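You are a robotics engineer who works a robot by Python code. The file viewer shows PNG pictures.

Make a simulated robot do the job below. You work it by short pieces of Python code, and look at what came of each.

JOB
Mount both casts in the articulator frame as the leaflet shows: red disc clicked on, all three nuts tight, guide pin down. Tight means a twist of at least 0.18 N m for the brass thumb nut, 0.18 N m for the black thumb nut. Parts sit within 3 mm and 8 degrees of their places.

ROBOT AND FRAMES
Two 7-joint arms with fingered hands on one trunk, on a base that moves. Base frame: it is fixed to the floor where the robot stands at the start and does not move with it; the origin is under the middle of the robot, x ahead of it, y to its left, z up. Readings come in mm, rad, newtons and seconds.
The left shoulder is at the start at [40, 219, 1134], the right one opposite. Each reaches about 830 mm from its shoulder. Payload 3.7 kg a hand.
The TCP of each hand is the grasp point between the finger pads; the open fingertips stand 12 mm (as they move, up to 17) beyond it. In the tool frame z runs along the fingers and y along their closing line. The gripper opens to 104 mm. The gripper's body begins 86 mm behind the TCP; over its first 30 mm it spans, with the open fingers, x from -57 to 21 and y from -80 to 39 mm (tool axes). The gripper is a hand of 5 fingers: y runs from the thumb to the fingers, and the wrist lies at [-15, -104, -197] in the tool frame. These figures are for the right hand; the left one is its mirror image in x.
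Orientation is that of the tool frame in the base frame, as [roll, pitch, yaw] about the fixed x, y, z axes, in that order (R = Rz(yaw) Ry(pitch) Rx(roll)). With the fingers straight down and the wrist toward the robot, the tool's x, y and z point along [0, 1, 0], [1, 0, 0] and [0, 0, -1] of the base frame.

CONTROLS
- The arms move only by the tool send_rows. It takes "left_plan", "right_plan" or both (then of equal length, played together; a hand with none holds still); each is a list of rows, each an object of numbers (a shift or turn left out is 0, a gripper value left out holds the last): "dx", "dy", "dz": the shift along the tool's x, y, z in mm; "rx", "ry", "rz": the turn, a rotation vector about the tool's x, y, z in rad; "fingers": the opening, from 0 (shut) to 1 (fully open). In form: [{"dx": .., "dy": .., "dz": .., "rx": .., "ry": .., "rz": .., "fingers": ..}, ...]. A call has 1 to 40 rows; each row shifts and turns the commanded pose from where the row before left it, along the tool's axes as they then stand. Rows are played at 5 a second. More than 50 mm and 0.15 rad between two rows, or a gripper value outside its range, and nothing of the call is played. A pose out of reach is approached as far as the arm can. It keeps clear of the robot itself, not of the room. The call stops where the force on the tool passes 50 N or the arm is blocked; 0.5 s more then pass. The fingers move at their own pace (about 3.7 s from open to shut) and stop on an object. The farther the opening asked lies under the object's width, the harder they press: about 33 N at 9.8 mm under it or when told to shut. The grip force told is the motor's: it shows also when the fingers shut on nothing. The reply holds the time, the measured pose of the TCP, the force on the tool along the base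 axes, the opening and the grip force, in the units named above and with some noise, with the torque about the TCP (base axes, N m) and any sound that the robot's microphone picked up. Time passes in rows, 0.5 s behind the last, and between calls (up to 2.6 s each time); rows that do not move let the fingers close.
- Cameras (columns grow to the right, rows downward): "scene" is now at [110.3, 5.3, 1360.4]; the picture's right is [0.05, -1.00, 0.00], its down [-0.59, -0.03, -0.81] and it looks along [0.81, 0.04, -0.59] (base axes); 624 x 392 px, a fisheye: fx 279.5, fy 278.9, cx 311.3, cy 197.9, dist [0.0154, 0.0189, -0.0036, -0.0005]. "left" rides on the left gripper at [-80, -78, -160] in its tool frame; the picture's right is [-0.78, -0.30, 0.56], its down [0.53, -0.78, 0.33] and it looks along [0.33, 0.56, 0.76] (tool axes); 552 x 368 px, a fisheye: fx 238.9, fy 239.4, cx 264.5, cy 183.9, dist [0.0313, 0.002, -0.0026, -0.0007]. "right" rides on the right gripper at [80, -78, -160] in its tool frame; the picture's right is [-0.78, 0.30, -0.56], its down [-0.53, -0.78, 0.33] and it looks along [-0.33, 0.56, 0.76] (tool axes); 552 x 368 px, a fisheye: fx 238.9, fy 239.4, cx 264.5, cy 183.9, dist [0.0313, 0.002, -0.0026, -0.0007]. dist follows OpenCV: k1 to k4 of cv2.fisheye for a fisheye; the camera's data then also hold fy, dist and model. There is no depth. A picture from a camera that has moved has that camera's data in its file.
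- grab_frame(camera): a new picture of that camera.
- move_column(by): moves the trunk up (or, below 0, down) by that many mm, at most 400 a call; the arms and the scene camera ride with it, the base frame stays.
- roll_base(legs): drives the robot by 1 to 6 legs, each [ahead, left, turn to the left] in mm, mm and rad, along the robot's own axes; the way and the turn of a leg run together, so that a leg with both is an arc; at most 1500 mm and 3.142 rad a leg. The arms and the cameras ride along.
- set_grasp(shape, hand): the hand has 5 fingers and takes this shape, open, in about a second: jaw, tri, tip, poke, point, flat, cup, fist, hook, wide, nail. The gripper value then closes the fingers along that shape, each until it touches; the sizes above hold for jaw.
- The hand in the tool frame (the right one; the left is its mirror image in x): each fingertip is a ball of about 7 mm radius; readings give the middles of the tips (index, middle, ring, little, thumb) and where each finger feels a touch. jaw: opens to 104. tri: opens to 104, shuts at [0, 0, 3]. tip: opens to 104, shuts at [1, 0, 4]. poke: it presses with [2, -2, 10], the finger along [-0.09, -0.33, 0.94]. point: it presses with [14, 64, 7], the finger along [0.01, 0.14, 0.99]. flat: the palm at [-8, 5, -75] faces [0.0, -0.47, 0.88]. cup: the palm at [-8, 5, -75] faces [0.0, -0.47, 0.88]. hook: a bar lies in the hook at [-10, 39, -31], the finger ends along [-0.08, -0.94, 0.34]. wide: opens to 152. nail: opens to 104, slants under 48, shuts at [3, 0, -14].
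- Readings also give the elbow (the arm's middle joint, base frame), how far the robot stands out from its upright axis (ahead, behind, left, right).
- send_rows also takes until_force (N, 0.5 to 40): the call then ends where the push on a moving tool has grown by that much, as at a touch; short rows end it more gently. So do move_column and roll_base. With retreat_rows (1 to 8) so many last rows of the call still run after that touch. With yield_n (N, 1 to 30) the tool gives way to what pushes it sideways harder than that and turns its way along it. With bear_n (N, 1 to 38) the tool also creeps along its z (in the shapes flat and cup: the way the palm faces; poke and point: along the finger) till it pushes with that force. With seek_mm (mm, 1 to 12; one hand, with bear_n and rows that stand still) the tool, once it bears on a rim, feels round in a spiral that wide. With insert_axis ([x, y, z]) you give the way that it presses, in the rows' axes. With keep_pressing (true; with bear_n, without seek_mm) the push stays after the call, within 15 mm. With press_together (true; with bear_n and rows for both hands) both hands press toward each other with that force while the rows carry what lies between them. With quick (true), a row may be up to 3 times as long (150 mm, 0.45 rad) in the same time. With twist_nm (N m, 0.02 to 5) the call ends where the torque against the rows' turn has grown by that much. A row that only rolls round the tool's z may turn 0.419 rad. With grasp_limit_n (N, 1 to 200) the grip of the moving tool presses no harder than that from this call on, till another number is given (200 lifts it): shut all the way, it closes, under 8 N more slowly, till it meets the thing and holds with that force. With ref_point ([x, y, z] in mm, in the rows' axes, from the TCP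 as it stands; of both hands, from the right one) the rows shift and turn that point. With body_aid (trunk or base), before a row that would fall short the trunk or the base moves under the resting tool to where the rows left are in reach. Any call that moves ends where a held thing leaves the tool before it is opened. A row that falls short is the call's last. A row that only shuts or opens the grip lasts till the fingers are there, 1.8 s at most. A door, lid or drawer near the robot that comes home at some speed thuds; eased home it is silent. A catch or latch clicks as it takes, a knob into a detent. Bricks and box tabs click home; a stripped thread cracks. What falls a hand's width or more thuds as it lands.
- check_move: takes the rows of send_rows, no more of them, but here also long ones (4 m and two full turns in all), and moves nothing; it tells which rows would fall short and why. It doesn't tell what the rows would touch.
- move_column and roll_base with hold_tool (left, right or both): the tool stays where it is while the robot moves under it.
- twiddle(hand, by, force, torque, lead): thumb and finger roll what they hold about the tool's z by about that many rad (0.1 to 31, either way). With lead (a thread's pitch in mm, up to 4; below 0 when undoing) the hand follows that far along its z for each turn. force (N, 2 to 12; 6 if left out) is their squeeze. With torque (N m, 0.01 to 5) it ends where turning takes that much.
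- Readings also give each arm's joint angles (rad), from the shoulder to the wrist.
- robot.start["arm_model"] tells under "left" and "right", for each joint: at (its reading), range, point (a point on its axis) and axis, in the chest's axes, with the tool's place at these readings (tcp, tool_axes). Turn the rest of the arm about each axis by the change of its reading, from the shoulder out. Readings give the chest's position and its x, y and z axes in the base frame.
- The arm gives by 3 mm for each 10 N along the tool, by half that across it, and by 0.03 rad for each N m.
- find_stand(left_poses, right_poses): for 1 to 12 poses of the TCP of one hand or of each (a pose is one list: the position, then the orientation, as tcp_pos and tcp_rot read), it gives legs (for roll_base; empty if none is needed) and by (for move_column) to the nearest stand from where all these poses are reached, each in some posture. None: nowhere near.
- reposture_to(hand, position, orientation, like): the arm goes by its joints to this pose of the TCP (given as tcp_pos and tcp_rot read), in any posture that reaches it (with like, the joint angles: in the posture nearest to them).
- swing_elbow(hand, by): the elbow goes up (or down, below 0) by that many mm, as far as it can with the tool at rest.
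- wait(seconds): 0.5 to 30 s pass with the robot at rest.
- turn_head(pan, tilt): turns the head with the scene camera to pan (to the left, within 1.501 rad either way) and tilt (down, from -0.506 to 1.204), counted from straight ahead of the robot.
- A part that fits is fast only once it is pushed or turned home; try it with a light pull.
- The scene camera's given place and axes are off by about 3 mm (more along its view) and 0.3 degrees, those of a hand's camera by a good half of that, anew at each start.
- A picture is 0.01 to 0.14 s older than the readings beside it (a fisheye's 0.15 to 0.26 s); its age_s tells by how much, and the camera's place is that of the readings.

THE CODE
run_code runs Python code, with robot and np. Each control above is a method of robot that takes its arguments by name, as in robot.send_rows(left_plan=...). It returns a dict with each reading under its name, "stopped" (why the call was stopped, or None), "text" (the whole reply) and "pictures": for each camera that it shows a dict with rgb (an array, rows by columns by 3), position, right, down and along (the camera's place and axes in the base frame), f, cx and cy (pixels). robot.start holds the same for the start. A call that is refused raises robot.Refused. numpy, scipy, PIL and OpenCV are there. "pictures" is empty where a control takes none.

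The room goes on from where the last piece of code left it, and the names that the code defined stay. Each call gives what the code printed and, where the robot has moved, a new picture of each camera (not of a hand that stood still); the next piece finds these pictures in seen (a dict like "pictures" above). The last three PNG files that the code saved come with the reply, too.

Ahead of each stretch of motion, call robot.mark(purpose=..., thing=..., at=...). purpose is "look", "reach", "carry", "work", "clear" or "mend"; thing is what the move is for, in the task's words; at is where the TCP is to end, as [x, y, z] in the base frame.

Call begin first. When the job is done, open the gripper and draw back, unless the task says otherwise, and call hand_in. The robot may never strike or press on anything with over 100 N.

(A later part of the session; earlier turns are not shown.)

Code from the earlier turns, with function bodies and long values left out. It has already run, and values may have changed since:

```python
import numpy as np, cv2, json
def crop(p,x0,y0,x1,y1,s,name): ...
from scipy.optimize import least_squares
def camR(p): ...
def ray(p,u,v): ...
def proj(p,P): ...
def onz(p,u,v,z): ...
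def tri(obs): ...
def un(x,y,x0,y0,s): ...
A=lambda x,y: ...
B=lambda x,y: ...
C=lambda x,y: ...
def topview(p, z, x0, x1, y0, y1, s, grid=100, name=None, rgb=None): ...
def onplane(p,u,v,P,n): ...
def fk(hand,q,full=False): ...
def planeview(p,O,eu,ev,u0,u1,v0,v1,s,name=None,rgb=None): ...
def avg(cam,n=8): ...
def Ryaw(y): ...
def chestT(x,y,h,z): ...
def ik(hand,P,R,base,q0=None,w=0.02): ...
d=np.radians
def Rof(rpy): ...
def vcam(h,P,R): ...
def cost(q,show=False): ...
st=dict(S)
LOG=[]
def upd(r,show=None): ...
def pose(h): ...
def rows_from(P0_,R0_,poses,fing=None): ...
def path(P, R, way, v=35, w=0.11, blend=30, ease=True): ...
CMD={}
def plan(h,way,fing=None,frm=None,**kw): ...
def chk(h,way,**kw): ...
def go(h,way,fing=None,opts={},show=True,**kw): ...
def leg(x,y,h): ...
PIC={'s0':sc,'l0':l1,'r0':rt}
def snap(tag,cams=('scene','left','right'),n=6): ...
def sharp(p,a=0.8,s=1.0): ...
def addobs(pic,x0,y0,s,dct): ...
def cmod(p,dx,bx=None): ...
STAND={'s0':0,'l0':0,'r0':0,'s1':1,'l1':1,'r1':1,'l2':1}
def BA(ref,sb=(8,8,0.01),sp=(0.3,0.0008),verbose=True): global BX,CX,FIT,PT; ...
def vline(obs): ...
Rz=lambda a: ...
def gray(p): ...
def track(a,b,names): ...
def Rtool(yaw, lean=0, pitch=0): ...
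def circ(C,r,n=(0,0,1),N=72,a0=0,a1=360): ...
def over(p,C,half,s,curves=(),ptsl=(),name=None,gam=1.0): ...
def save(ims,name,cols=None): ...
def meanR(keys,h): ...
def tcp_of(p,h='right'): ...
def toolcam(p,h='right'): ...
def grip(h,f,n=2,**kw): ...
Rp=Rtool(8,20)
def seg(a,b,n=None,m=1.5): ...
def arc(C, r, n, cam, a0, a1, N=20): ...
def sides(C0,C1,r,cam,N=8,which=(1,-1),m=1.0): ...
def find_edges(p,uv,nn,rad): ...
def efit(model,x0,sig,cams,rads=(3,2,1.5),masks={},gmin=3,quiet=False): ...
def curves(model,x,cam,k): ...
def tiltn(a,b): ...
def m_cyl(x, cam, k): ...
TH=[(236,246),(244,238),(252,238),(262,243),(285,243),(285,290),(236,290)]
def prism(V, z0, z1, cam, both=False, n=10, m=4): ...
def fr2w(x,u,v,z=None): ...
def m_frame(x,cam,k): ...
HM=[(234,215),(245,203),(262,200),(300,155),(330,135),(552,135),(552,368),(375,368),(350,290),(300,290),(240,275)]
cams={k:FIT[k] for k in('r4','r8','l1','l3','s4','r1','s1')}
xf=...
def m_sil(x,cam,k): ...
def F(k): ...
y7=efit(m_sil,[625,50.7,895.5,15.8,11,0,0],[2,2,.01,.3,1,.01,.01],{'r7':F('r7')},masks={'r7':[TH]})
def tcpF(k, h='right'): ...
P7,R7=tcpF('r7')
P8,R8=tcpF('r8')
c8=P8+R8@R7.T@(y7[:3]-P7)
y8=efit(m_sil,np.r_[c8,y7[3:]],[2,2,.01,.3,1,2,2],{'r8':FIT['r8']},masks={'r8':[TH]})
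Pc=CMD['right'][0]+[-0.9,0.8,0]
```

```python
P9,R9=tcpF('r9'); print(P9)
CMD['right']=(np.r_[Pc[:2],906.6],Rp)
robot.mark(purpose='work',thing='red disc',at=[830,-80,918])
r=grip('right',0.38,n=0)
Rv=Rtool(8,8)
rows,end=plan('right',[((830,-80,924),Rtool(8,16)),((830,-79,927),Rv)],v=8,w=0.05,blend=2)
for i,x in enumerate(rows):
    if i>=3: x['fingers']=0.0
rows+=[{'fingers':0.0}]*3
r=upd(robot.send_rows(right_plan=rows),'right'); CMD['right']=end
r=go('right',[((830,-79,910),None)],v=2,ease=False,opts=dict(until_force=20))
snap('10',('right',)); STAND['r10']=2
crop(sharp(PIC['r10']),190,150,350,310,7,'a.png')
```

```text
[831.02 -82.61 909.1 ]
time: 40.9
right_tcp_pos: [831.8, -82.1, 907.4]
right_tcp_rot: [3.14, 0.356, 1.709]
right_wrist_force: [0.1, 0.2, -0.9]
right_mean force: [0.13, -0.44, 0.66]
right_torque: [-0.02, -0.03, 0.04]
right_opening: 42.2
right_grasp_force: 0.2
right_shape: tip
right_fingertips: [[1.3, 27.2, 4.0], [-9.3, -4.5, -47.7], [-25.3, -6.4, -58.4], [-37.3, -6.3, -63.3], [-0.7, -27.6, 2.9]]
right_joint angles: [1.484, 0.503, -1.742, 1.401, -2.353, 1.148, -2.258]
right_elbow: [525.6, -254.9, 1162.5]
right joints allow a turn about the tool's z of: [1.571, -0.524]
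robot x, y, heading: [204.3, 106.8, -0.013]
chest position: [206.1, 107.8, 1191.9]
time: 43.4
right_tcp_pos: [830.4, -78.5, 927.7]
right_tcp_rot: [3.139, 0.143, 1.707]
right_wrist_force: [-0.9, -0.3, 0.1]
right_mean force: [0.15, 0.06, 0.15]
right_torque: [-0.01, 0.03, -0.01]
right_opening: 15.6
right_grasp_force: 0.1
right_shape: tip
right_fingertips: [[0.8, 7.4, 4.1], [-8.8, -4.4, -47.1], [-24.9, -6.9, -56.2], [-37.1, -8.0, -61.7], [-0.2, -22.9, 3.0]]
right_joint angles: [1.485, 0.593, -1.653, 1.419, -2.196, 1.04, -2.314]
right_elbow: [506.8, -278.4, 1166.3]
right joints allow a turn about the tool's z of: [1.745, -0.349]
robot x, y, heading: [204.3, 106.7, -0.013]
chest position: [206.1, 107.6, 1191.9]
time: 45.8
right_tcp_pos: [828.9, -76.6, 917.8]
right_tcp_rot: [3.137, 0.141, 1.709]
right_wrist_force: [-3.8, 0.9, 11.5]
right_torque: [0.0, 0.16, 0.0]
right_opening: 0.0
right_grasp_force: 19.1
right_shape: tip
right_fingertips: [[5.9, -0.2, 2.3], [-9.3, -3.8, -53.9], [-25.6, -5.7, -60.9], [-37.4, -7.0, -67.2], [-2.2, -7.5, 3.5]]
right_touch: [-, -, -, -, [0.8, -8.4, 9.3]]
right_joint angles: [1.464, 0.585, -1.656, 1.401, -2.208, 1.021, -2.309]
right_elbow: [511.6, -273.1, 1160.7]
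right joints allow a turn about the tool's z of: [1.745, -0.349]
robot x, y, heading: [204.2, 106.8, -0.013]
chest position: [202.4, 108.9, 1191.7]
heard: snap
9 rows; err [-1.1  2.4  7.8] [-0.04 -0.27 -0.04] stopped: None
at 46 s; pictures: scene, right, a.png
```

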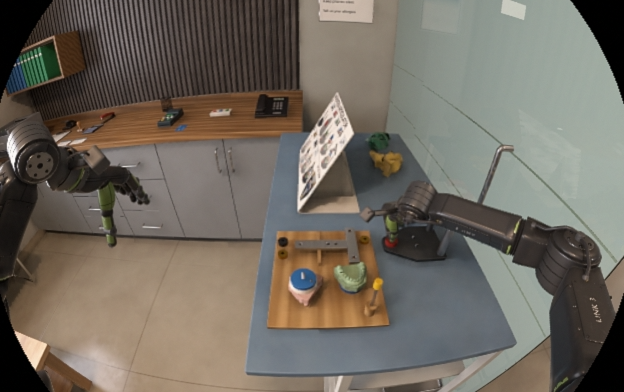

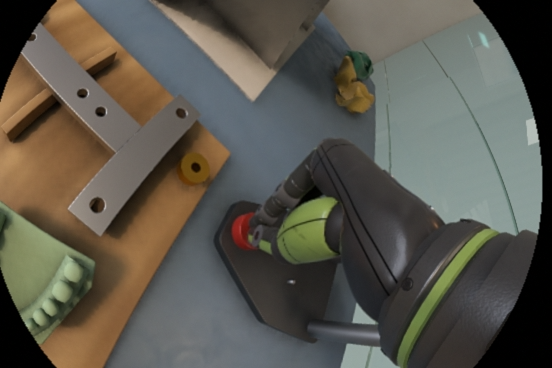

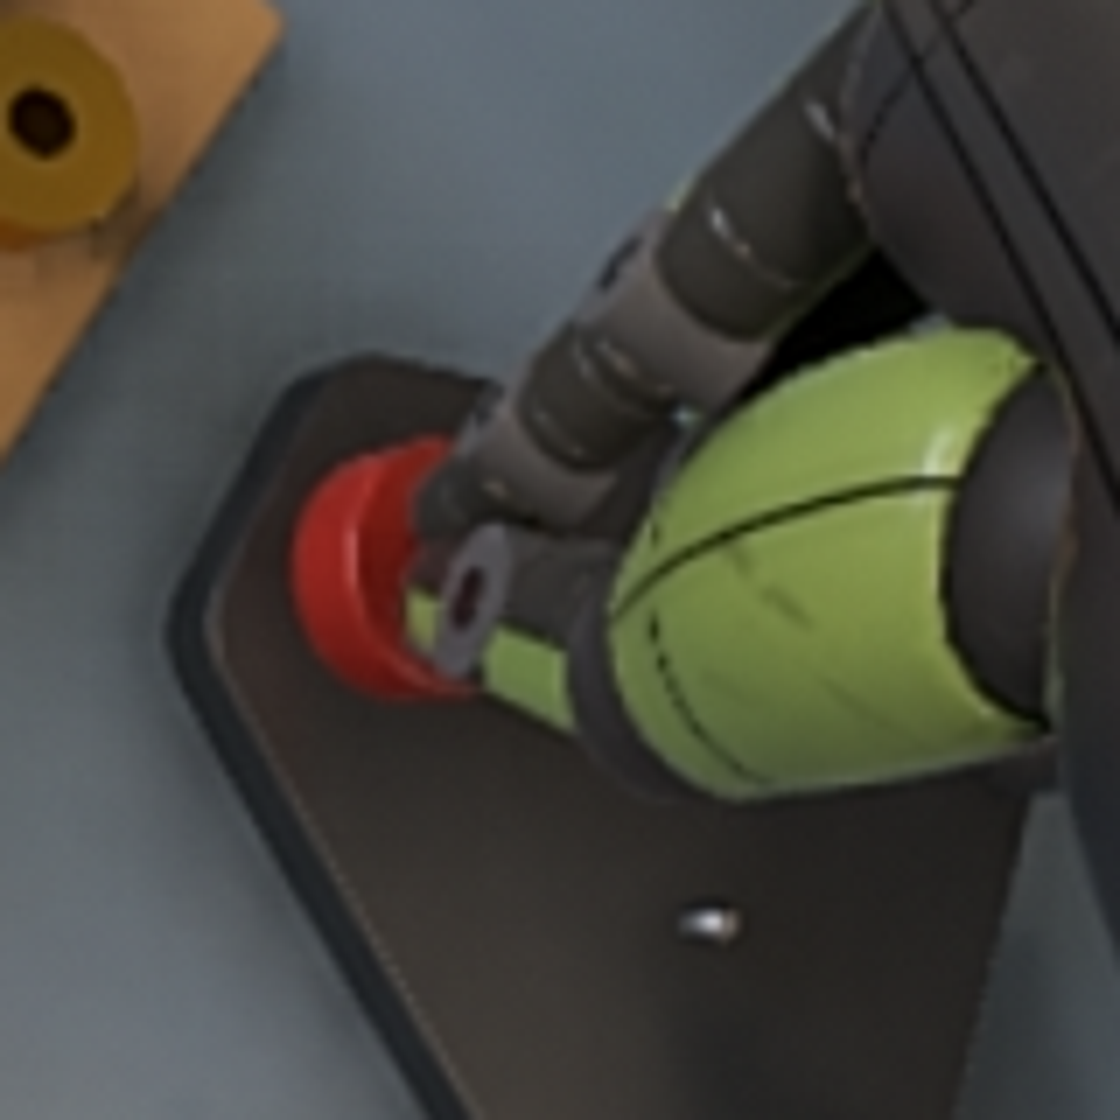

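```python
robot.mark(purpose='work',thing='red disc',at=[830,-80,909])
rows,end=plan('right',[((829.5,-80,923),None)],v=6,blend=2)
for x in rows[2:]: x['fingers']=0.42
rows+=[{'fingers':0.425}]
r=upd(robot.send_rows(right_plan=rows),'right'); CMD['right']=end
if st['right_opening']>40:
    r=go('right',[((829.5,-80,909),None)],v=6,opts=dict(until_force=5))
    r=grip('right',0,n=2,grasp_limit_n=3)
```

```text
time: 47.5
right_tcp_pos: [830.3, -79.4, 923.8]
right_tcp_rot: [3.139, 0.141, 1.709]
right_wrist_force: [0.2, -0.5, -0.2]
right_torque: [0.0, 0.01, -0.02]
right_opening: 43.0
right_grasp_force: 0.0
right_shape: tip
right_fingertips: [[-0.1, 30.2, 3.3], [-8.2, -3.1, -47.0], [-24.5, -7.1, -54.8], [-37.7, -8.0, -61.3], [-0.1, -29.8, 2.9]]
right_joint angles: [1.477, 0.595, -1.655, 1.414, -2.199, 1.03, -2.316]
right_elbow: [509.8, -280.8, 1166.7]
right joints allow a turn about the tool's z of: [1.745, -0.349]
robot x, y, heading: [204.3, 106.7, -0.013]
chest position: [204.3, 108.1, 1191.9]
time: 49.0
right_tcp_pos: [830.3, -78.4, 908.2]
right_tcp_rot: [3.139, 0.141, 1.709]
right_wrist_force: [0.0, -0.2, 0.4]
right_torque: [0.02, 0.02, 0.03]
right_opening: 43.3
right_grasp_force: 0.1
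right_shape: tip
right_fingertips: [[-0.1, 30.2, 3.3], [-8.2, -3.1, -47.0], [-24.5, -7.1, -54.8], [-37.7, -8.0, -61.3], [-0.1, -29.8, 2.9]]
right_joint angles: [1.452, 0.588, -1.663, 1.403, -2.224, 1.007, -2.3]
right_elbow: [510.1, -274.7, 1160.8]
right joints allow a turn about the tool's z of: [1.745, -0.349]
robot x, y, heading: [204.3, 106.7, -0.013]
chest position: [204.4, 108.1, 1191.9]
5 rows; err [ 0.8  1.6 -0.8] [-0.06 -0.16 -0.06] stopped: None
time: 50.5
right_tcp_pos: [830.0, -78.5, 908.4]
right_tcp_rot: [3.139, 0.141, 1.709]
right_wrist_force: [-0.9, 0.1, 1.1]
right_mean force: [-0.1, 0.09, 0.22]
right_torque: [-0.03, 0.0, 0.0]
right_opening: 24.2
right_grasp_force: 3.2
right_shape: tip
right_fingertips: [[0.9, 19.9, 5.5], [-8.7, -4.3, -52.4], [-25.4, -5.8, -60.5], [-37.4, -7.2, -65.1], [-0.1, -20.9, 2.2]]
right_touch: [[-0.9, 15.1, 5.7], -, -, -, [0.7, -15.4, 4.1]]
right_joint angles: [1.452, 0.588, -1.663, 1.405, -2.224, 1.009, -2.3]
right_elbow: [510.1, -274.7, 1160.8]
right joints allow a turn about the tool's z of: [1.745, -0.349]
robot x, y, heading: [204.3, 106.8, -0.013]
chest position: [204.2, 108.1, 1192.0]
at 51 s; pictures: scene, right
```

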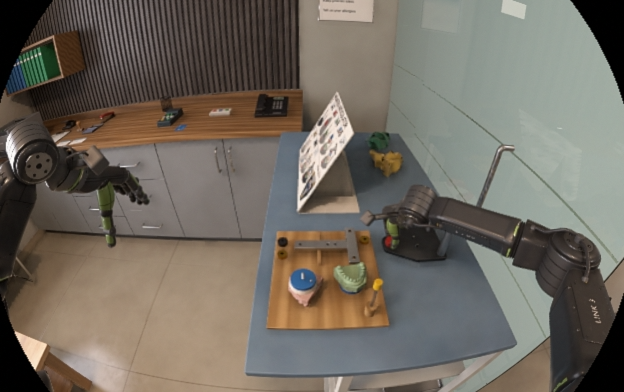

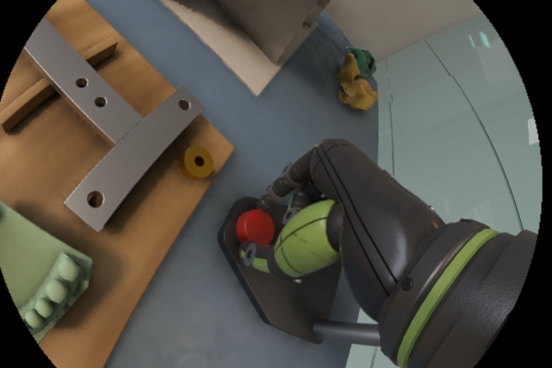

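```python
snap('11',('right',)); STAND['r11']=2
rows,end=plan('right',[((829.5,-80,911.2),None)],v=0.75,ease=False)
r=upd(robot.send_rows(right_plan=rows+[{}]*4),'right'); CMD['right']=end
snap('12',('right',)); STAND['r12']=2
C_=np.r_[fr2w(xf,0,69.7),901]
ys=[efit(m_sil,np.r_[C_,16,11.5,0,0],[2,.01,2,.3,.5,.01,.01],{k:F(k)},masks={k:[TH]}) for k in('r11','r12')]
def lk(a,b,uv,w=15):
    uv=np.array(uv,np.float32);t,_,_=cv2.calcOpticalFlowPyrLK(gray(PIC[a]),gray(PIC[b]),uv,None,winSize=(w,w),maxLevel=1);return t-uv
print(lk('r11','r12',[(199,162),(222,228),(238,226),(320,240)],11))
save([over(F(k),C_,45,8,curves(m_sil,y,F(k),k)+curves(m_frame,xf,F(k),'r8')[4:10]) for k,y in zip(('r11','r12'),ys)],'a.png')
```

```text
time: 52.0
right_tcp_pos: [830.2, -77.5, 910.5]
right_tcp_rot: [3.139, 0.141, 1.709]
right_wrist_force: [-0.7, 0.7, -1.9]
right_mean force: [-0.21, 0.34, -1.39]
right_torque: [0.01, 0.02, -0.02]
right_opening: 24.0
right_grasp_force: 3.1
right_shape: tip
right_fingertips: [[0.9, 19.9, 5.5], [-8.7, -4.3, -52.4], [-25.4, -5.8, -60.5], [-37.1, -8.2, -66.0], [-0.1, -20.9, 2.2]]
right_touch: [[0.5, 15.7, 6.2], -, -, -, [0.6, -16.3, 6.4]]
right_joint angles: [1.456, 0.59, -1.662, 1.407, -2.22, 1.012, -2.302]
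right_elbow: [506.0, -277.5, 1158.4]
right joints allow a turn about the tool's z of: [1.745, -0.349]
robot x, y, heading: [204.3, 106.8, -0.013]
chest position: [204.5, 108.1, 1191.9]
fit [829.25 -80.07 904.91  15.64  11.21  -0.     0.  ] 
 +- [0.19 0.01 0.2  0.13 0.38 0.01 0.01] med px 0.07 n 52
fit [829.84 -80.07 902.78  15.82  11.3   -0.     0.  ] 
 +- [0.2  0.01 0.21 0.13 0.39 0.01 0.01] med px 0.1 n 52
[[-1.51  0.6 ]
 [-1.48  0.32]
 [-1.43 -0.93]
 [ 0.13  0.85]]
at 52 s; pictures: scene, a.png
```

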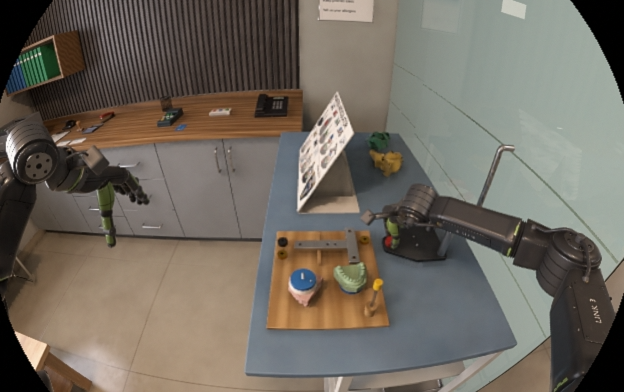

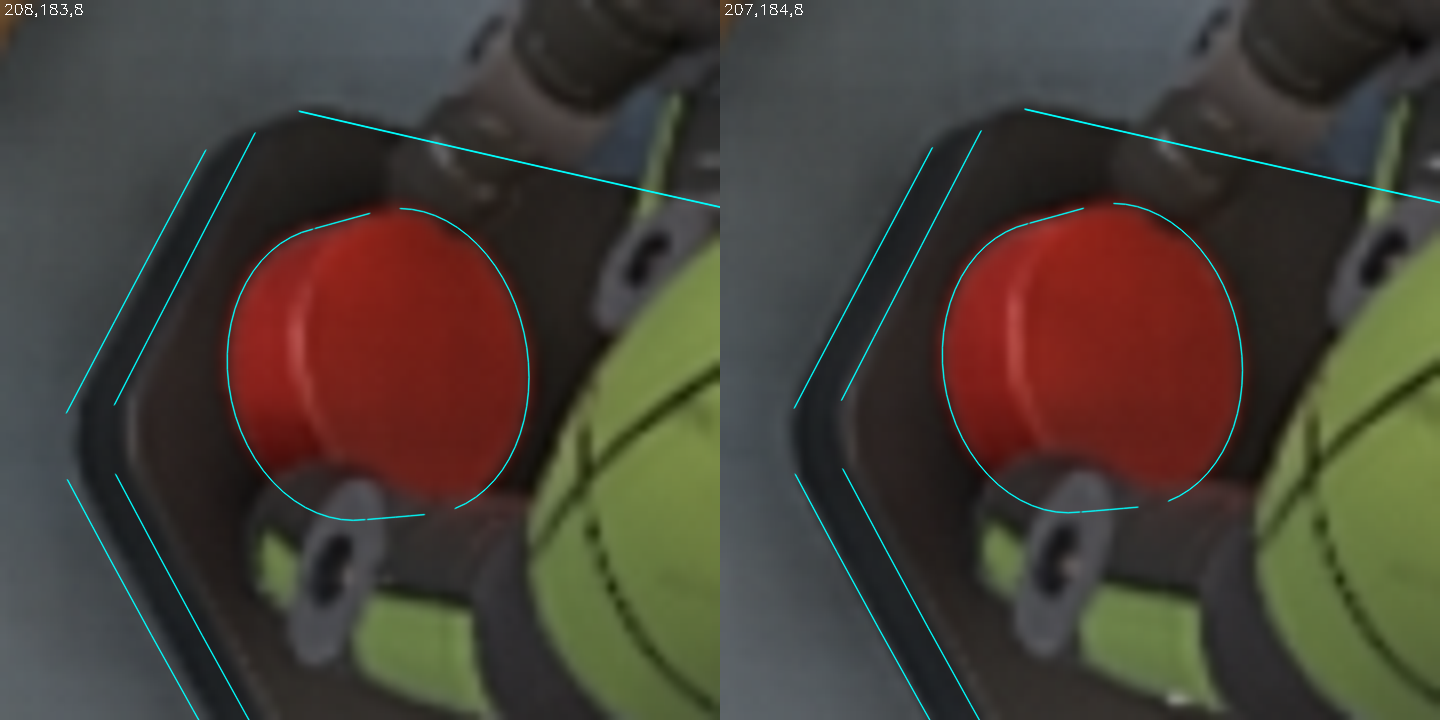

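```python
def m_blue(x,cam,k):
    rng={'r6':(-55,65),'s4':(-55,45),'s1':(-50,60),'l4':(-50,50),'l3':(0,45),'r1':(-20,30),'s0':(-60,60)}[k]
    return [arc(np.r_[x[:2],x[2]],x[3],(0,0,1),cam,*rng,24)]
xb=efit(m_blue,[694.5,35,890,27],[3,3,0.3,0.3],{k:FIT[k] for k in('r6','s4','s1','l4','l3')})
def lc_outline(x): 
    bw,vb,mw,vm,fw,vf,va=x[5:12]
    return [fr2w(x,*a) for a in[(-bw,vb),(bw,vb),(mw,vm),(fw,vf),(0,va),(-fw,vf),(-mw,vm)]]
def m_lc(x,cam,k): return prism(lc_outline(x),x[3],x[4],cam,n=10,m=2)
xl=efit(m_lc,[xb[0],xb[1],101.8,904,918,36.5,-34,38.5,-22,25,21,33],[.01,.7,1,2,2,1,2,1,2,1,2,2],{k:FIT[k] for k in('r4','l1','l3','r8','r1','s4')},rads=(2,1.5))
def wire(V,z): return np.array([[*a,z] for a in V+[V[0]]])
save([over(FIT[k],np.r_[xb[:2],915] if k!='r8' else np.r_[720,20,915],h,260/h,[wire(lc_outline(xl),xl[3]),wire(lc_outline(xl),xl[4]),circ(xb[:3],xb[3])]) for k,h in(('r4',26),('l1',26),('l3',32.5),('r8',65),('r6',40),('s4',26),('l4',26),('s1',26),('r1',26))],'a.png',3)
```

```text
fit [696.77  30.48 889.88  26.76] 
 +- [0.4  0.3  0.28 0.28] med px 0.55 n 116
fit [696.77  33.64 102.2  907.44 923.3   36.23 -32.35  38.98 -20.07  24.32  22.23  34.73] 
 +- [0.01 0.11 0.22 0.51 0.39 0.28 0.12 0.21 0.61 0.25 0.4  0.34] med px 0.24 n 375
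at 52 s; pictures: a.png
```

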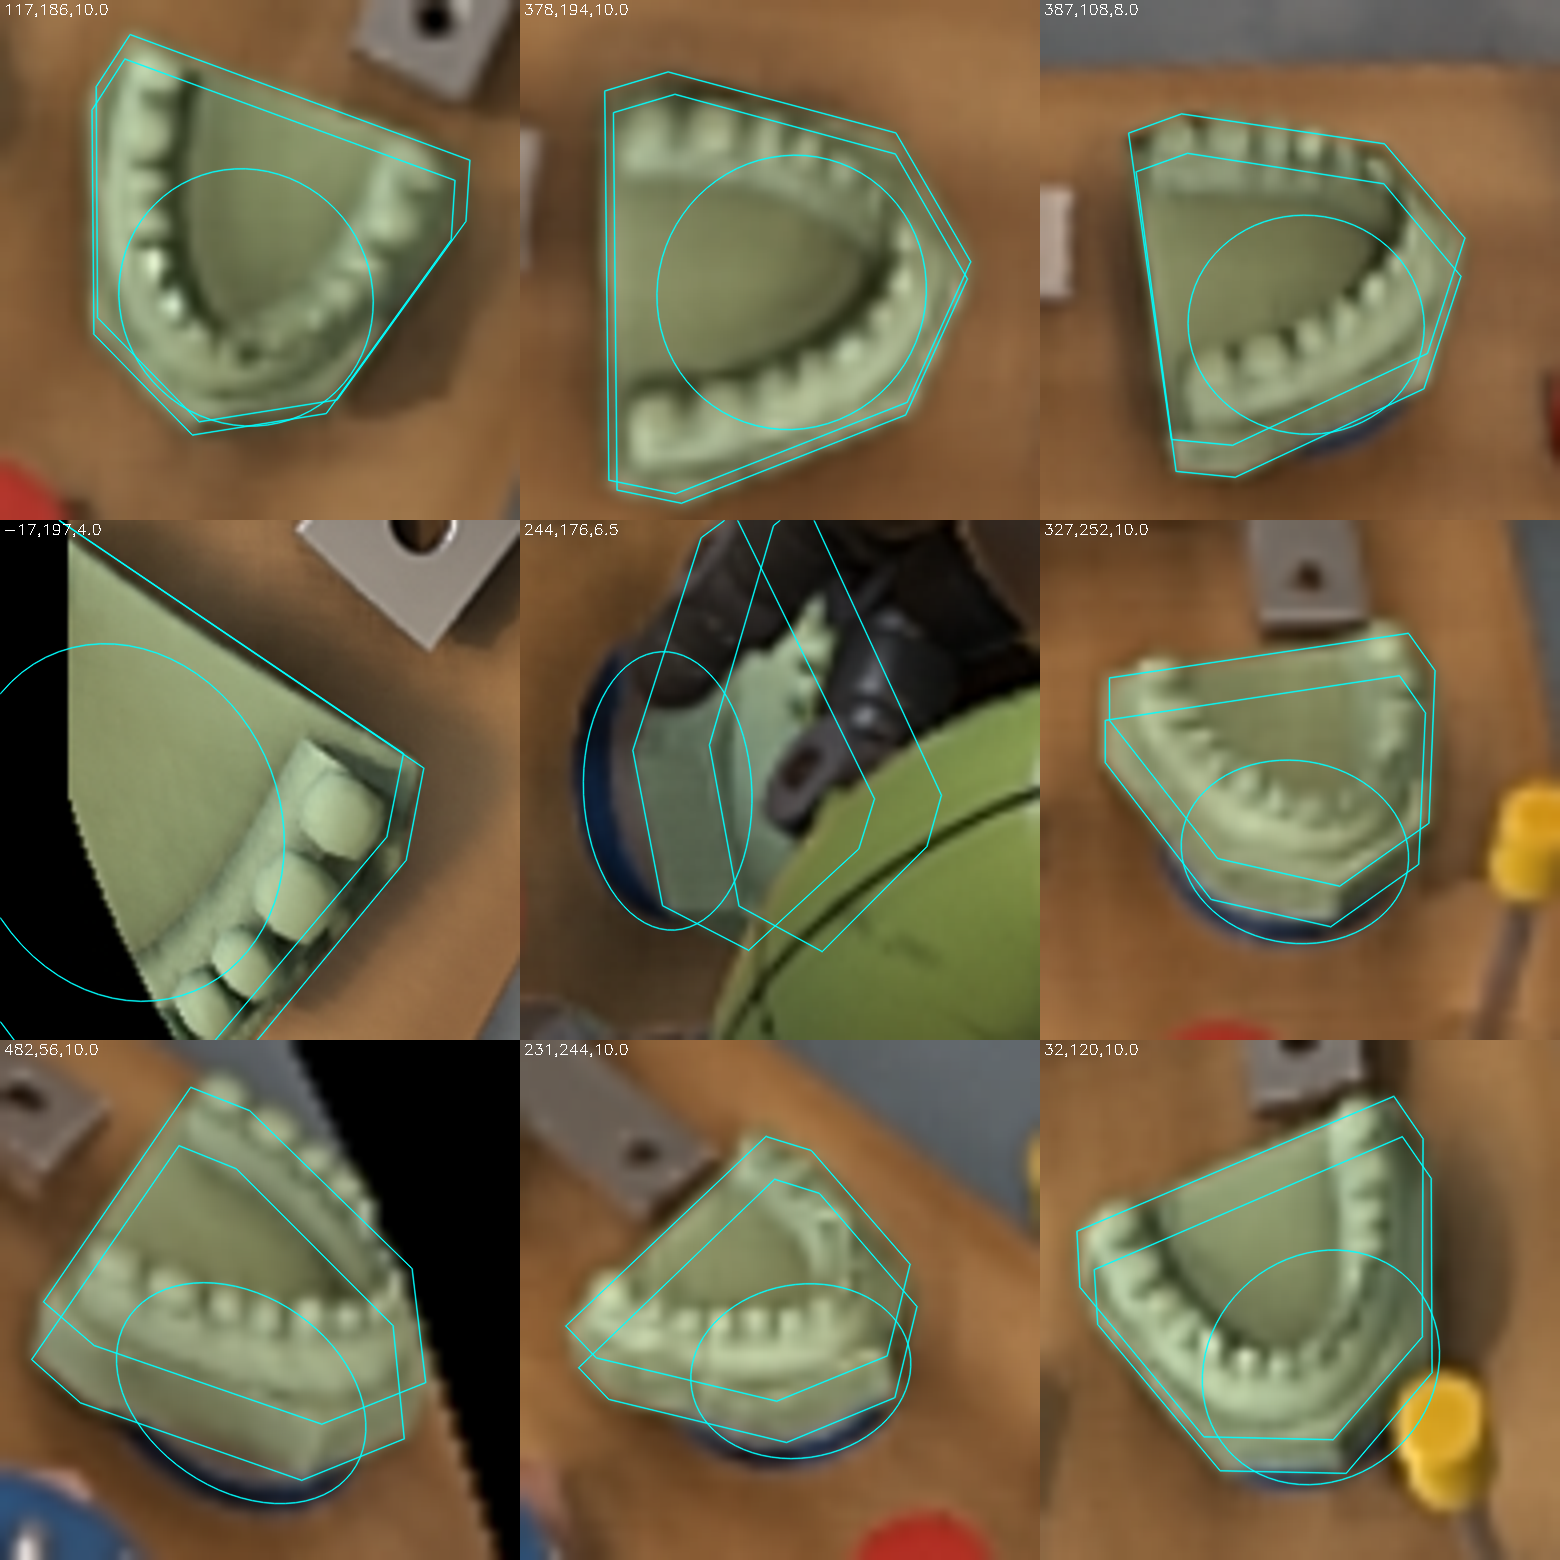

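```python
def chan(p,fn):
    q=dict(p);f=p.get('rgbf',p['rgb'].astype(np.float32));g=fn(f[...,0],f[...,1],f[...,2]);q['rgbf']=np.stack([g,g,g],-1).astype(np.float32);return q
def m_blue2(x,cam,k): return m_blue(np.r_[fr2w(xl,x[0],x[1]),x[2],x[3]],cam,k)
xb2=efit(m_blue2,[0,0,890,29],[.5,3,0.3,2],{k:chan(FIT[k],lambda r,g,b:np.clip(r-b,-10,60)*1.0*(r>g*0.0)-np.clip(g-r,0,99)*0) for k in('r6','s4','s1','l4','l3')},rads=(1.2,1))
print(fr2w(xl,*xb2[:2]))
def m_top(x,cam,k):
    n=tiltn(x[4],x[5]);return [arc(x[:3],x[3],n,cam,100,260,30),arc(x[:3]-n*x[6],x[3],n,cam,-80,80,30)]
xu=efit(m_top,[674,144,941,27.5,0,0,6],[2,2,2,1,.3,.3,1],{k:FIT[k] for k in('r6','r4','l1','l3','l4','s4','s1')},rads=(2,1.5))
def m_uc(x,cam,k):
    E=prism(lc_outline(np.r_[fr2w([xu[0],xu[1],x[2]],x[0],x[1]),x[2:5],xl[5:]]),x[3],x[4],cam,n=10,m=2);return E
xuo=efit(m_uc,[0,0,-26,908,924],[1,3,2,3,3],{k:FIT[k] for k in('r4','l1','l3')},rads=(2,1.5))
Vu=lc_outline(np.r_[fr2w([xu[0],xu[1],xuo[2]],xuo[0],xuo[1]),xuo[2:5],xl[5:]])
save([over(FIT[k],np.r_[xu[:2],925],h,260/h,[wire(Vu,xuo[3]),wire(Vu,xuo[4])]+curves(m_top,xu,FIT[k],k)) for k,h in(('r4',26),('l1',26),('l3',32.5),('r6',52),('l4',32.5))]+[over(FIT[k],np.r_[xb[:2],905],40,6.5,curves(m_blue2,xb2,FIT[k],k)) for k in('r6',)],'a.png',3)
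```

```text
fit [ -0.02  -1.06 890.13  28.76] 
 +- [0.31 0.39 0.26 0.39] med px 0.15 n 120
[697.81  33.84]
fit [674.7  143.43 938.58  27.56  -0.09  -0.22   7.8 ] 
 +- [0.1  0.07 0.17 0.07 0.24 0.23 0.28] med px 0.14 n 420
fit [ -0.59   1.33 -26.33 904.76 921.6 ] 
 +- [0.12 0.13 0.34 1.16 0.52] med px 0.2 n 209
at 52 s; pictures: a.png
```

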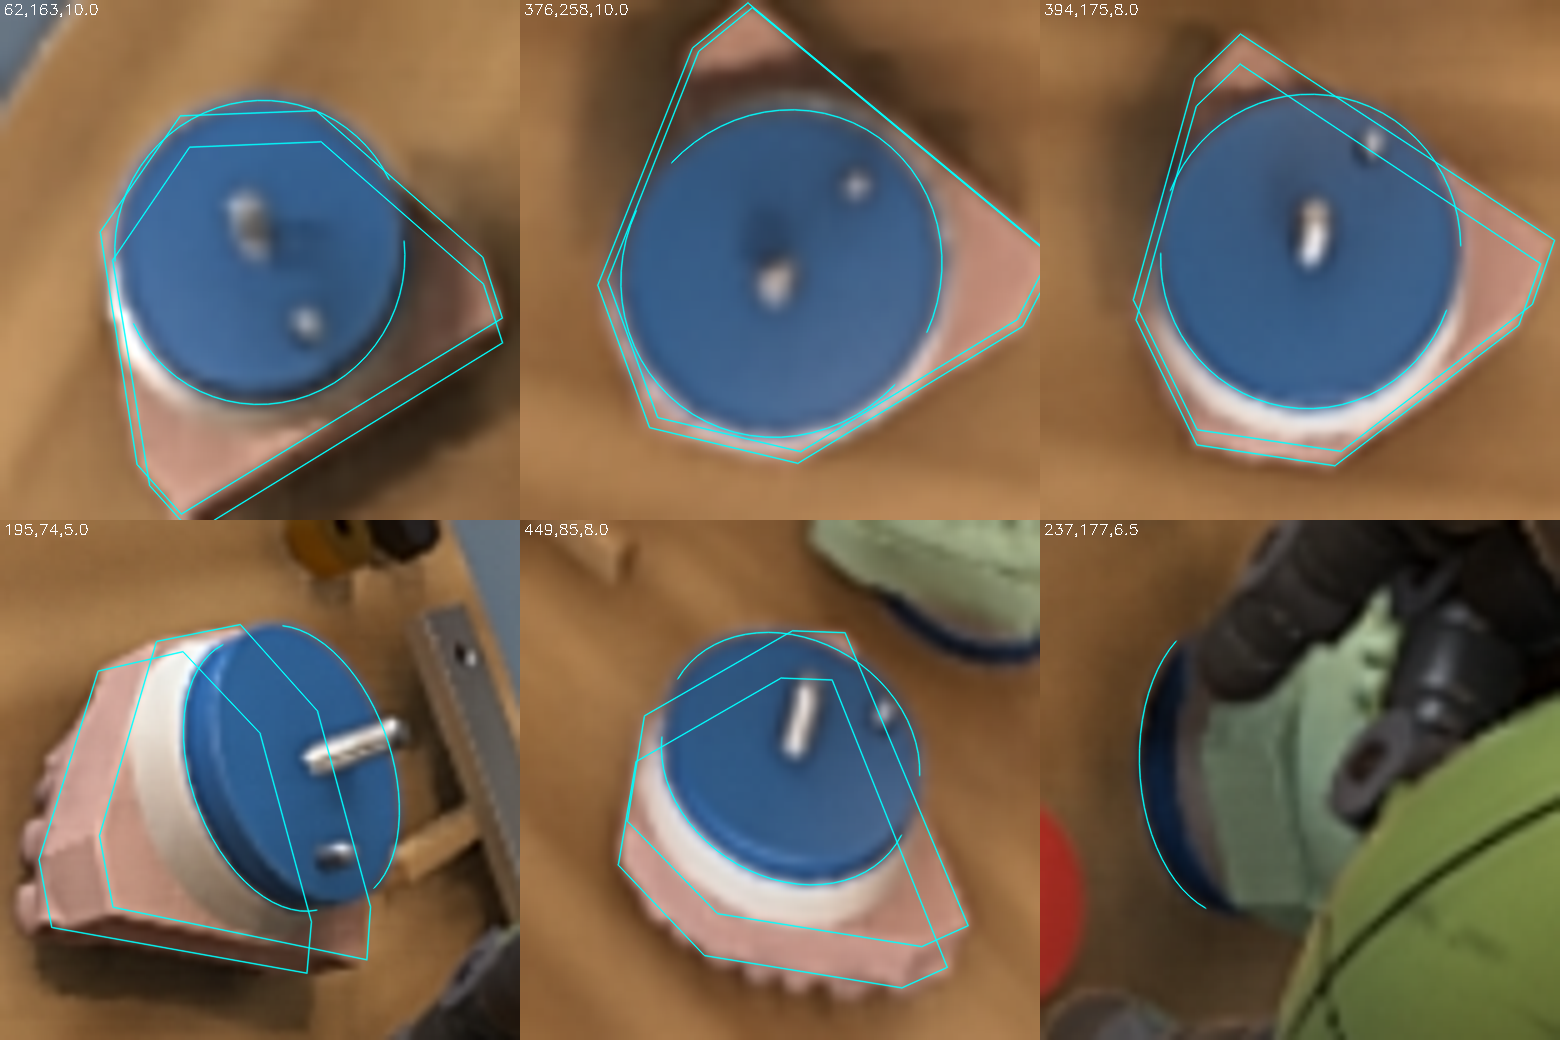

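```python
LC=np.array([697.9,33.9,102.2]); OUT=np.r_[xl[5:]]+[0,1.15,0,1.15,0,1.15,1.15]
Rg=Rtool(102.2+17,18)
Gc=fr2w(LC,-1.9,-13.9,916.0)
Pg=Gc-Rg@[0,0,3.5]; print(Gc,Pg)
robot.mark(purpose='clear',thing='red disc',at=[825,-70,1000])
r=grip('right',0.42,n=0,grasp_limit_n=25)
way=[((826,-70,1000),Rtool(25,10)),(Pg+Rg@[0,0,-85],Rg)]
chk('right',way+[(Pg,Rg)])
robot.mark(purpose='reach',thing='green lower cast',at=[float(x) for x in Pg])
r=go('right',way,fing=0.8,w=0.13,blend=45)
r=upd(robot.set_grasp(shape='tri',hand='right'),'right')
snap('13',('right','scene')); STAND['r13']=2
crop(sharp(PIC['r13']),60,20,400,330,4.2,'a.png')
```

```text
[711.89  34.98 916.  ] [710.94  34.45 919.33]
time: 53.3
right_tcp_pos: [830.2, -77.6, 910.9]
right_tcp_rot: [3.139, 0.141, 1.709]
right_wrist_force: [-0.3, -0.2, -0.1]
right_mean force: [0.02, 0.18, -0.34]
right_torque: [0.0, -0.03, 0.05]
right_opening: 42.7
right_grasp_force: 0.1
right_shape: tip
right_fingertips: [[1.1, 29.2, 4.6], [-8.5, -3.7, -48.2], [-25.2, -7.6, -56.5], [-35.8, -7.5, -62.5], [0.1, -30.1, 3.2]]
right_joint angles: [1.457, 0.59, -1.662, 1.407, -2.218, 1.012, -2.304]
right_elbow: [506.0, -277.5, 1158.4]
right joints allow a turn about the tool's z of: [1.745, -0.349]
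robot x, y, heading: [204.3, 106.7, -0.013]
chest position: [204.3, 108.0, 1191.9]
22 rows: right hand would fall short: row 7, 8, 9, 10, 11, 12, 13, 14, 15, 16, 17, 18, 19 (row 7: joint 7 at its end (1 is at the shoulder); short by 8.0 mm and 0.07 rad; another posture of the arm reaches the last pose; with body_aid the robot looks for a place from which the rows are in reach)
right fingertips at the last pose, as now bent (base frame): [[698.0, 61.0, 914.0], [708.0, 29.0, 968.0], [720.0, 32.0, 980.0], [728.0, 35.0, 990.0], [727.0, 10.0, 916.0]]
time: 55.4
right_tcp_pos: [801.9, -53.5, 998.1]
right_tcp_rot: [3.116, 0.203, 2.315]
right_wrist_force: [0.4, -0.1, 0.7]
right_torque: [0.02, -0.02, 0.01]
right_opening: 83.4
right_grasp_force: 0.0
right_shape: tip
right_fingertips: [[-0.1, 48.1, 3.9], [-8.6, -3.8, -47.5], [-24.6, -6.6, -55.6], [-36.0, -8.1, -61.8], [-0.3, -48.7, 2.6]]
right_joint angles: [1.939, 0.634, -2.135, 1.548, -1.559, 0.595, -2.998]
right_elbow: [488.4, -289.4, 1277.0]
right hand out of reach, approached as far as the arm can: row 7 (row 7: joint 7 at its end (1 is at the shoulder); short by 15.0 mm and 0.105 rad)
right joints allow a turn about the tool's z of: [0.0, 0.0]
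robot x, y, heading: [204.3, 106.8, -0.013]
chest position: [204.3, 107.8, 1192.4]
18 rows; err [113.89 -75.14  -2.07] [  2.59   6.54 -76.1 ] stopped: None
time: 56.3
right_tcp_pos: [801.7, -53.3, 998.2]
right_tcp_rot: [3.118, 0.202, 2.313]
right_wrist_force: [0.0, -1.0, 0.2]
right_torque: [0.0, -0.01, -0.01]
right_opening: 96.8
right_grasp_force: 0.0
right_shape: tri
right_fingertips: [[7.8, 58.3, 2.9], [-9.5, 54.2, 4.8], [-24.6, -6.6, -55.6], [-36.0, -8.1, -61.8], [-0.1, -59.6, 1.9]]
right_joint angles: [1.939, 0.634, -2.133, 1.548, -1.56, 0.599, -2.998]
right_elbow: [488.4, -289.4, 1277.0]
robot x, y, heading: [204.3, 106.7, -0.013]
chest position: [204.2, 108.0, 1192.4]
at 56 s; pictures: scene, right, a.png
```

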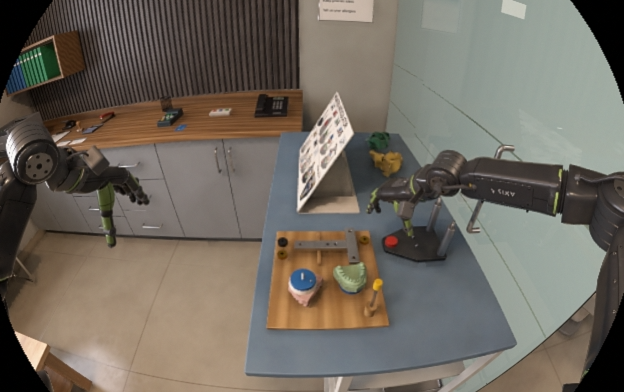

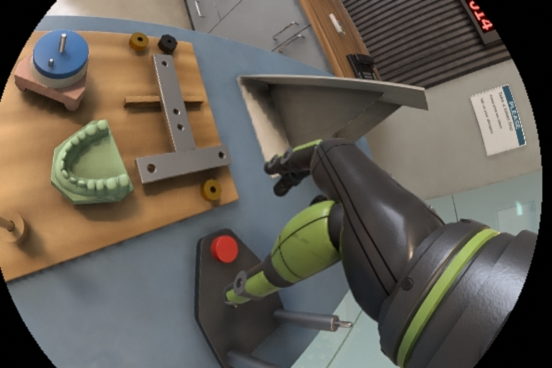

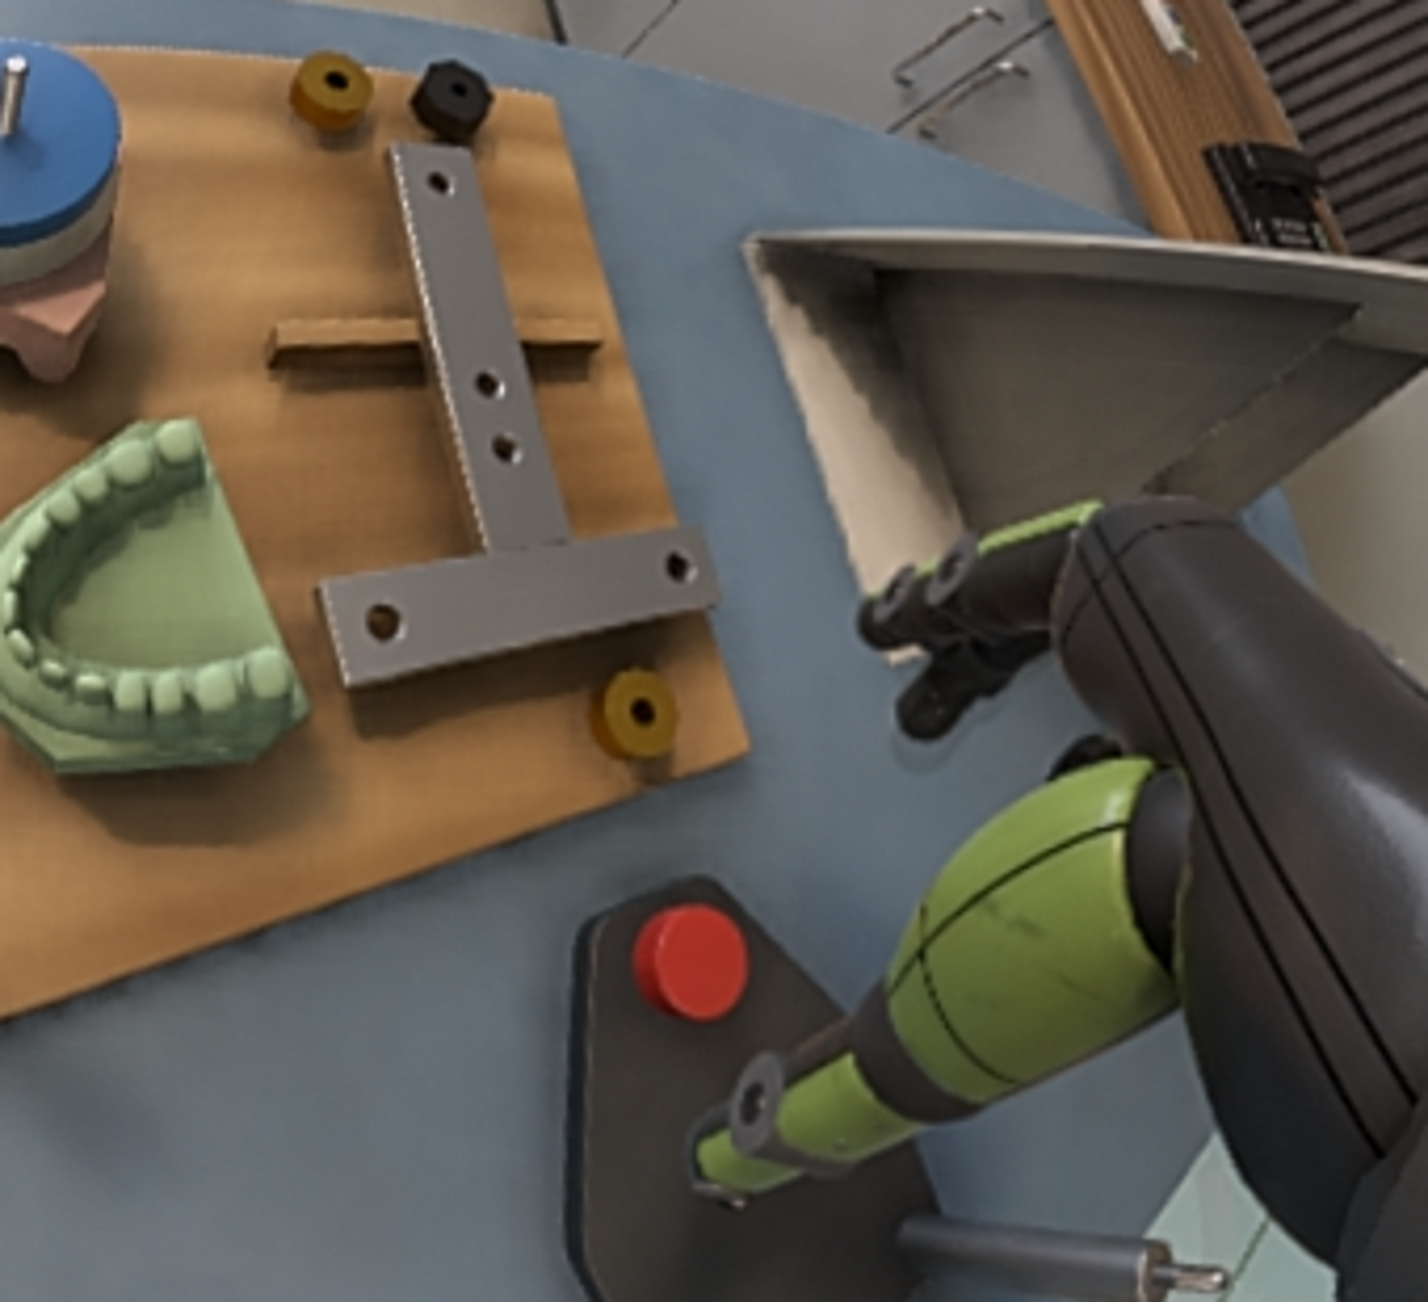

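```python
BASE=(204.8,108.0,-0.0155,1192.2)
OFFR=np.array([2.9,0.4,-1.6])
def swivel(pp):
    s_,e_,w_=pp[1],pp[3],pp[5];a=(w_-s_)/np.linalg.norm(w_-s_);dn=np.array([0,0,-1.]);dn=dn-a*(dn@a);dn/=np.linalg.norm(dn);rt_=np.cross(dn,a);v=e_-s_
    return np.degrees(np.arctan2(v@rt_,v@dn))
def iks(hand,P,R,sw,q0,base=None):
    c,Rc=chestT(*(base or BASE)); Pl=Rc.T@(np.array(P)-c); Rl=Rc.T@R
    def f(q):
        p,r,pp=fk(hand,q,True); return np.r_[(p-Pl)/10,cv2.Rodrigues(r@Rl.T)[0].ravel()*20,(swivel(pp)-sw)/5]
    s=least_squares(f,q0); p,r,pp=fk(hand,s.x,True); q=(s.x+np.pi)%(2*np.pi)-np.pi
    return q,np.linalg.norm(s.fun),(Rc@pp.T).T+c
qn=np.array(st['right_joint angles']); print('now',swivel(fk('right',qn,True)[2]),[round(swivel(fk('right',L['right_joint angles'],True)[2])) for L in LOG])
def flip(q): q=np.array(q);q[4]+=np.pi;q[5]*=-1;q[6]+=np.pi;return (q+np.pi)%(2*np.pi)-np.pi
POSES=[('pre',Pg+Rg@[0,0,-85],Rg),('lc',Pg,Rg),('lc2',(834,-164,925),Rtool(21,18)),('uc',(674,144,936),Rtool(40)),('uc2',(834,-150,987),Rtool(70)),('uc',(674,144,936),Rtool(-10)),('uc2',(834,-150,987),Rtool(20)),('T',(808,55,915),Rtool(3)),('T2',(837,-186,1002),Rtool(4)),('n1',(776,204,903),Rtool(25)),('p1',(791,-216,1020),Rtool(0)),('p2',(886,-209,1020),Rtool(0)),('bk',(820,208,903),Rtool(25)),('pin',(621,0,1000),Rtool(10)),('pin2',(830,-80,1120),Rtool(10))]
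for n,P,R in POSES:
    print(n)
    for sw in (55,85,110):
        q,e,pp=iks('right',P,R,sw,[1.5,0.5,-1.7,1.6,0.8,-1.1,0.8])
        if q[5]>0:q=flip(q)
        print('  ',sw,q,flip(q)[4:],round(e,2),pp[3].round())
```

```text
now 115.43089426792032 [67, 67, 67, 67, 67, 67, 96, 96, 96, 96, 97, 97, 93, 93, 93, 94, 94, 94, 94, 116, 115]
pre
   55 [ 1.1   0.54 -0.84  1.57  1.67 -1.53 -1.31] [-1.47  1.53  1.84] 0.0 [ 492. -266. 1077.]
   85 [ 1.49  0.69 -1.46  1.57  2.06 -1.17 -1.42] [-1.08  1.17  1.72] 0.0 [ 493. -302. 1175.]
   110 [ 1.86  0.64 -2.01  1.57  2.48 -0.92 -1.65] [-0.67  0.92  1.49] 0.0 [ 493. -290. 1261.]
lc
   55 [ 1.    0.47 -0.89  1.41  1.58 -1.44 -1.47] [-1.56  1.44  1.67] 0.0 [ 488. -245. 1046.]
   85 [ 1.35  0.59 -1.48  1.41  2.   -1.09 -1.55] [-1.14  1.09  1.59] 0.0 [ 505. -276. 1134.]
   110 [ 1.66  0.54 -2.    1.41  2.44 -0.86 -1.76] [-0.7   0.86  1.38] 0.0 [ 517. -265. 1211.]
lc2
   55 [ 0.95  0.61 -0.79  1.42  0.64 -1.23  0.06] [-2.51  1.23 -3.08] 0.0 [ 464. -284. 1049.]
   85 [ 1.33  0.75 -1.44  1.42  0.9  -0.99  0.34] [-2.24  0.99 -2.8 ] 0.0 [ 475. -318. 1137.]
   110 [ 1.69  0.71 -2.02  1.42  1.08 -0.74  0.55] [-2.06  0.74 -2.59] 0.0 [ 488. -309. 1215.]
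uc
   55 [ 0.99  0.29 -1.07  1.8   0.74 -1.4   0.52] [-2.41  1.4  -2.62] 0.0 [ 502. -191. 1032.]
   85 [ 1.39  0.39 -1.56  1.8   0.95 -1.08  0.82] [-2.19  1.08 -2.32] 0.0 [ 534. -220. 1141.]
   110 [ 1.74  0.33 -1.97  1.8   1.06 -0.78  1.05] [-2.08  0.78 -2.09] 0.0 [ 541. -202. 1237.]
uc2
   55 [ 1.35  0.48 -0.89  0.65  1.58 -1.49 -1.15] [-1.57  1.49  1.99] 0.0 [ 522. -248. 1143.]
   85 [ 1.52  0.54 -1.47  0.65  2.08 -1.32 -1.2 ] [-1.06  1.32  1.95] 0.0 [ 519. -262. 1181.]
   110 [ 1.67  0.52 -1.96  0.65  2.52 -1.21 -1.3 ] [-0.62  1.21  1.84] 0.0 [ 520. -258. 1215.]
uc
   55 [ 1.03  0.08 -1.19  1.74  0.37 -1.89  1.37] [-2.77  1.89 -1.77] 0.0 [ 515. -124. 1036.]
   85 [ 1.41  0.15 -1.59  1.74  0.77 -1.67  1.73] [-2.37  1.67 -1.42] 0.0 [ 551. -145. 1142.]
   110 [ 1.72  0.09 -1.93  1.74  1.03 -1.39  1.94] [-2.11  1.39 -1.2 ] 0.0 [ 554. -128. 1235.]
uc2
   55 [ 1.12  0.64 -0.78  1.3   1.03 -1.28  0.06] [-2.12  1.28 -3.08] 0.0 [ 479. -294. 1092.]
   85 [ 1.48  0.78 -1.45  1.3   1.38 -0.98  0.19] [-1.76  0.98 -2.95] 0.0 [ 475. -324. 1174.]
   110 [ 1.82  0.73 -2.04  1.3   1.72 -0.7   0.2 ] [-1.43  0.7  -2.94] 0.0 [ 478. -315. 1246.]
T
   55 [ 1.05  0.25 -1.03  1.39  0.51 -1.39  0.83] [-2.63  1.39 -2.31] 0.0 [ 514. -180. 1049.]
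   85 [ 1.37  0.35 -1.54  1.39  0.83 -1.17  1.11] [-2.32  1.17 -2.03] 0.0 [ 537. -206. 1135.]
   110 [ 1.65  0.3  -1.97  1.39  1.06 -0.94  1.31] [-2.08  0.94 -1.83] 0.0 [ 546. -192. 1211.]
T2
   55 [ 1.13  0.67 -0.77  1.33  0.88 -1.35  0.32] [-2.26  1.35 -2.82] 0.0 [ 475. -302. 1097.]
   85 [ 1.51  0.81 -1.45  1.33  1.22 -1.06  0.5 ] [-1.92  1.06 -2.64] 0.0 [ 468. -332. 1181.]
   110 [ 1.87  0.76 -2.06  1.33  1.51 -0.78  0.57] [-1.63  0.78 -2.57] 0.0 [ 469. -322. 1255.]
n1
   55 [ 1.1  -0.01 -1.14  1.2   0.6  -1.23  0.63] [-2.55  1.23 -2.51] 0.0 [ 525.  -94. 1056.]
   85 [ 1.37  0.05 -1.59  1.2   0.92 -1.02  0.87] [-2.23  1.02 -2.27] 0.0 [ 551. -112. 1131.]
   110 [ 1.6  -0.   -1.96  1.2   1.17 -0.8   1.04] [-1.97  0.8  -2.11] 0.0 [ 556.  -98. 1196.]
p1
   55 [ 1.05  0.8  -0.67  1.55  0.88 -1.45  0.42] [-2.26  1.45 -2.72] 0.0 [ 442. -335. 1092.]
   85 [ 1.53  0.98 -1.44  1.55  1.19 -1.13  0.62] [-1.95  1.13 -2.52] 0.0 [ 428. -367. 1189.]
   110 [ 2.02  0.91 -2.17  1.55  1.44 -0.82  0.72] [-1.7   0.82 -2.43] 0.0 [ 427. -355. 1274.]
p2
   55 [ 1.3   0.57 -0.85  1.    0.89 -1.27  0.24] [-2.25  1.27 -2.9 ] 0.0 [ 505. -275. 1132.]
   85 [ 1.57  0.67 -1.47  1.    1.3  -1.04  0.37] [-1.84  1.04 -2.77] 0.0 [ 498. -296. 1194.]
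   110 [ 1.82  0.63 -2.01  1.    1.66 -0.83  0.39] [-1.48  0.83 -2.75] 0.0 [ 497. -289. 1250.]
bk
   55 [ 1.17 -0.11 -1.12  0.91  0.66 -1.1   0.49] [-2.48  1.1  -2.65] 0.0 [ 532.  -64. 1079.]
   85 [ 1.38 -0.06 -1.57  0.91  1.03 -0.92  0.68] [-2.11  0.92 -2.46] 0.0 [ 549.  -77. 1134.]
   110 [ 1.56 -0.1  -1.96  0.91  1.35 -0.74  0.78] [-1.79  0.74 -2.37] 0.0 [ 554.  -68. 1183.]
pin
   55 [ 0.94  0.58 -0.85  2.28  0.71 -1.85  0.98] [-2.43  1.85 -2.16] 0.0 [ 466. -276. 1042.]
   85 [ 1.47  0.77 -1.45  2.28  0.93 -1.49  1.31] [-2.21  1.49 -1.83] 0.0 [ 477. -322. 1172.]
   110 [ 1.98  0.71 -2.01  2.28  1.03 -1.15  1.55] [-2.12  1.15 -1.59] 0.0 [ 471. -308. 1287.]
pin2
   55 [ 1.42  0.49 -0.86  1.32  0.95 -1.56  0.41] [-2.19  1.56 -2.73] 0.0 [ 522. -253. 1163.]
   85 [ 1.75  0.62 -1.46  1.32  1.34 -1.26  0.55] [-1.81  1.26 -2.59] 0.0 [ 502. -283. 1244.]
   110 [ 2.06  0.58 -1.99  1.32  1.66 -0.98  0.57] [-1.48  0.98 -2.57] 0.0 [ 484. -273. 1315.]
at 56 s; pictures: none, as the robot has not moved
```

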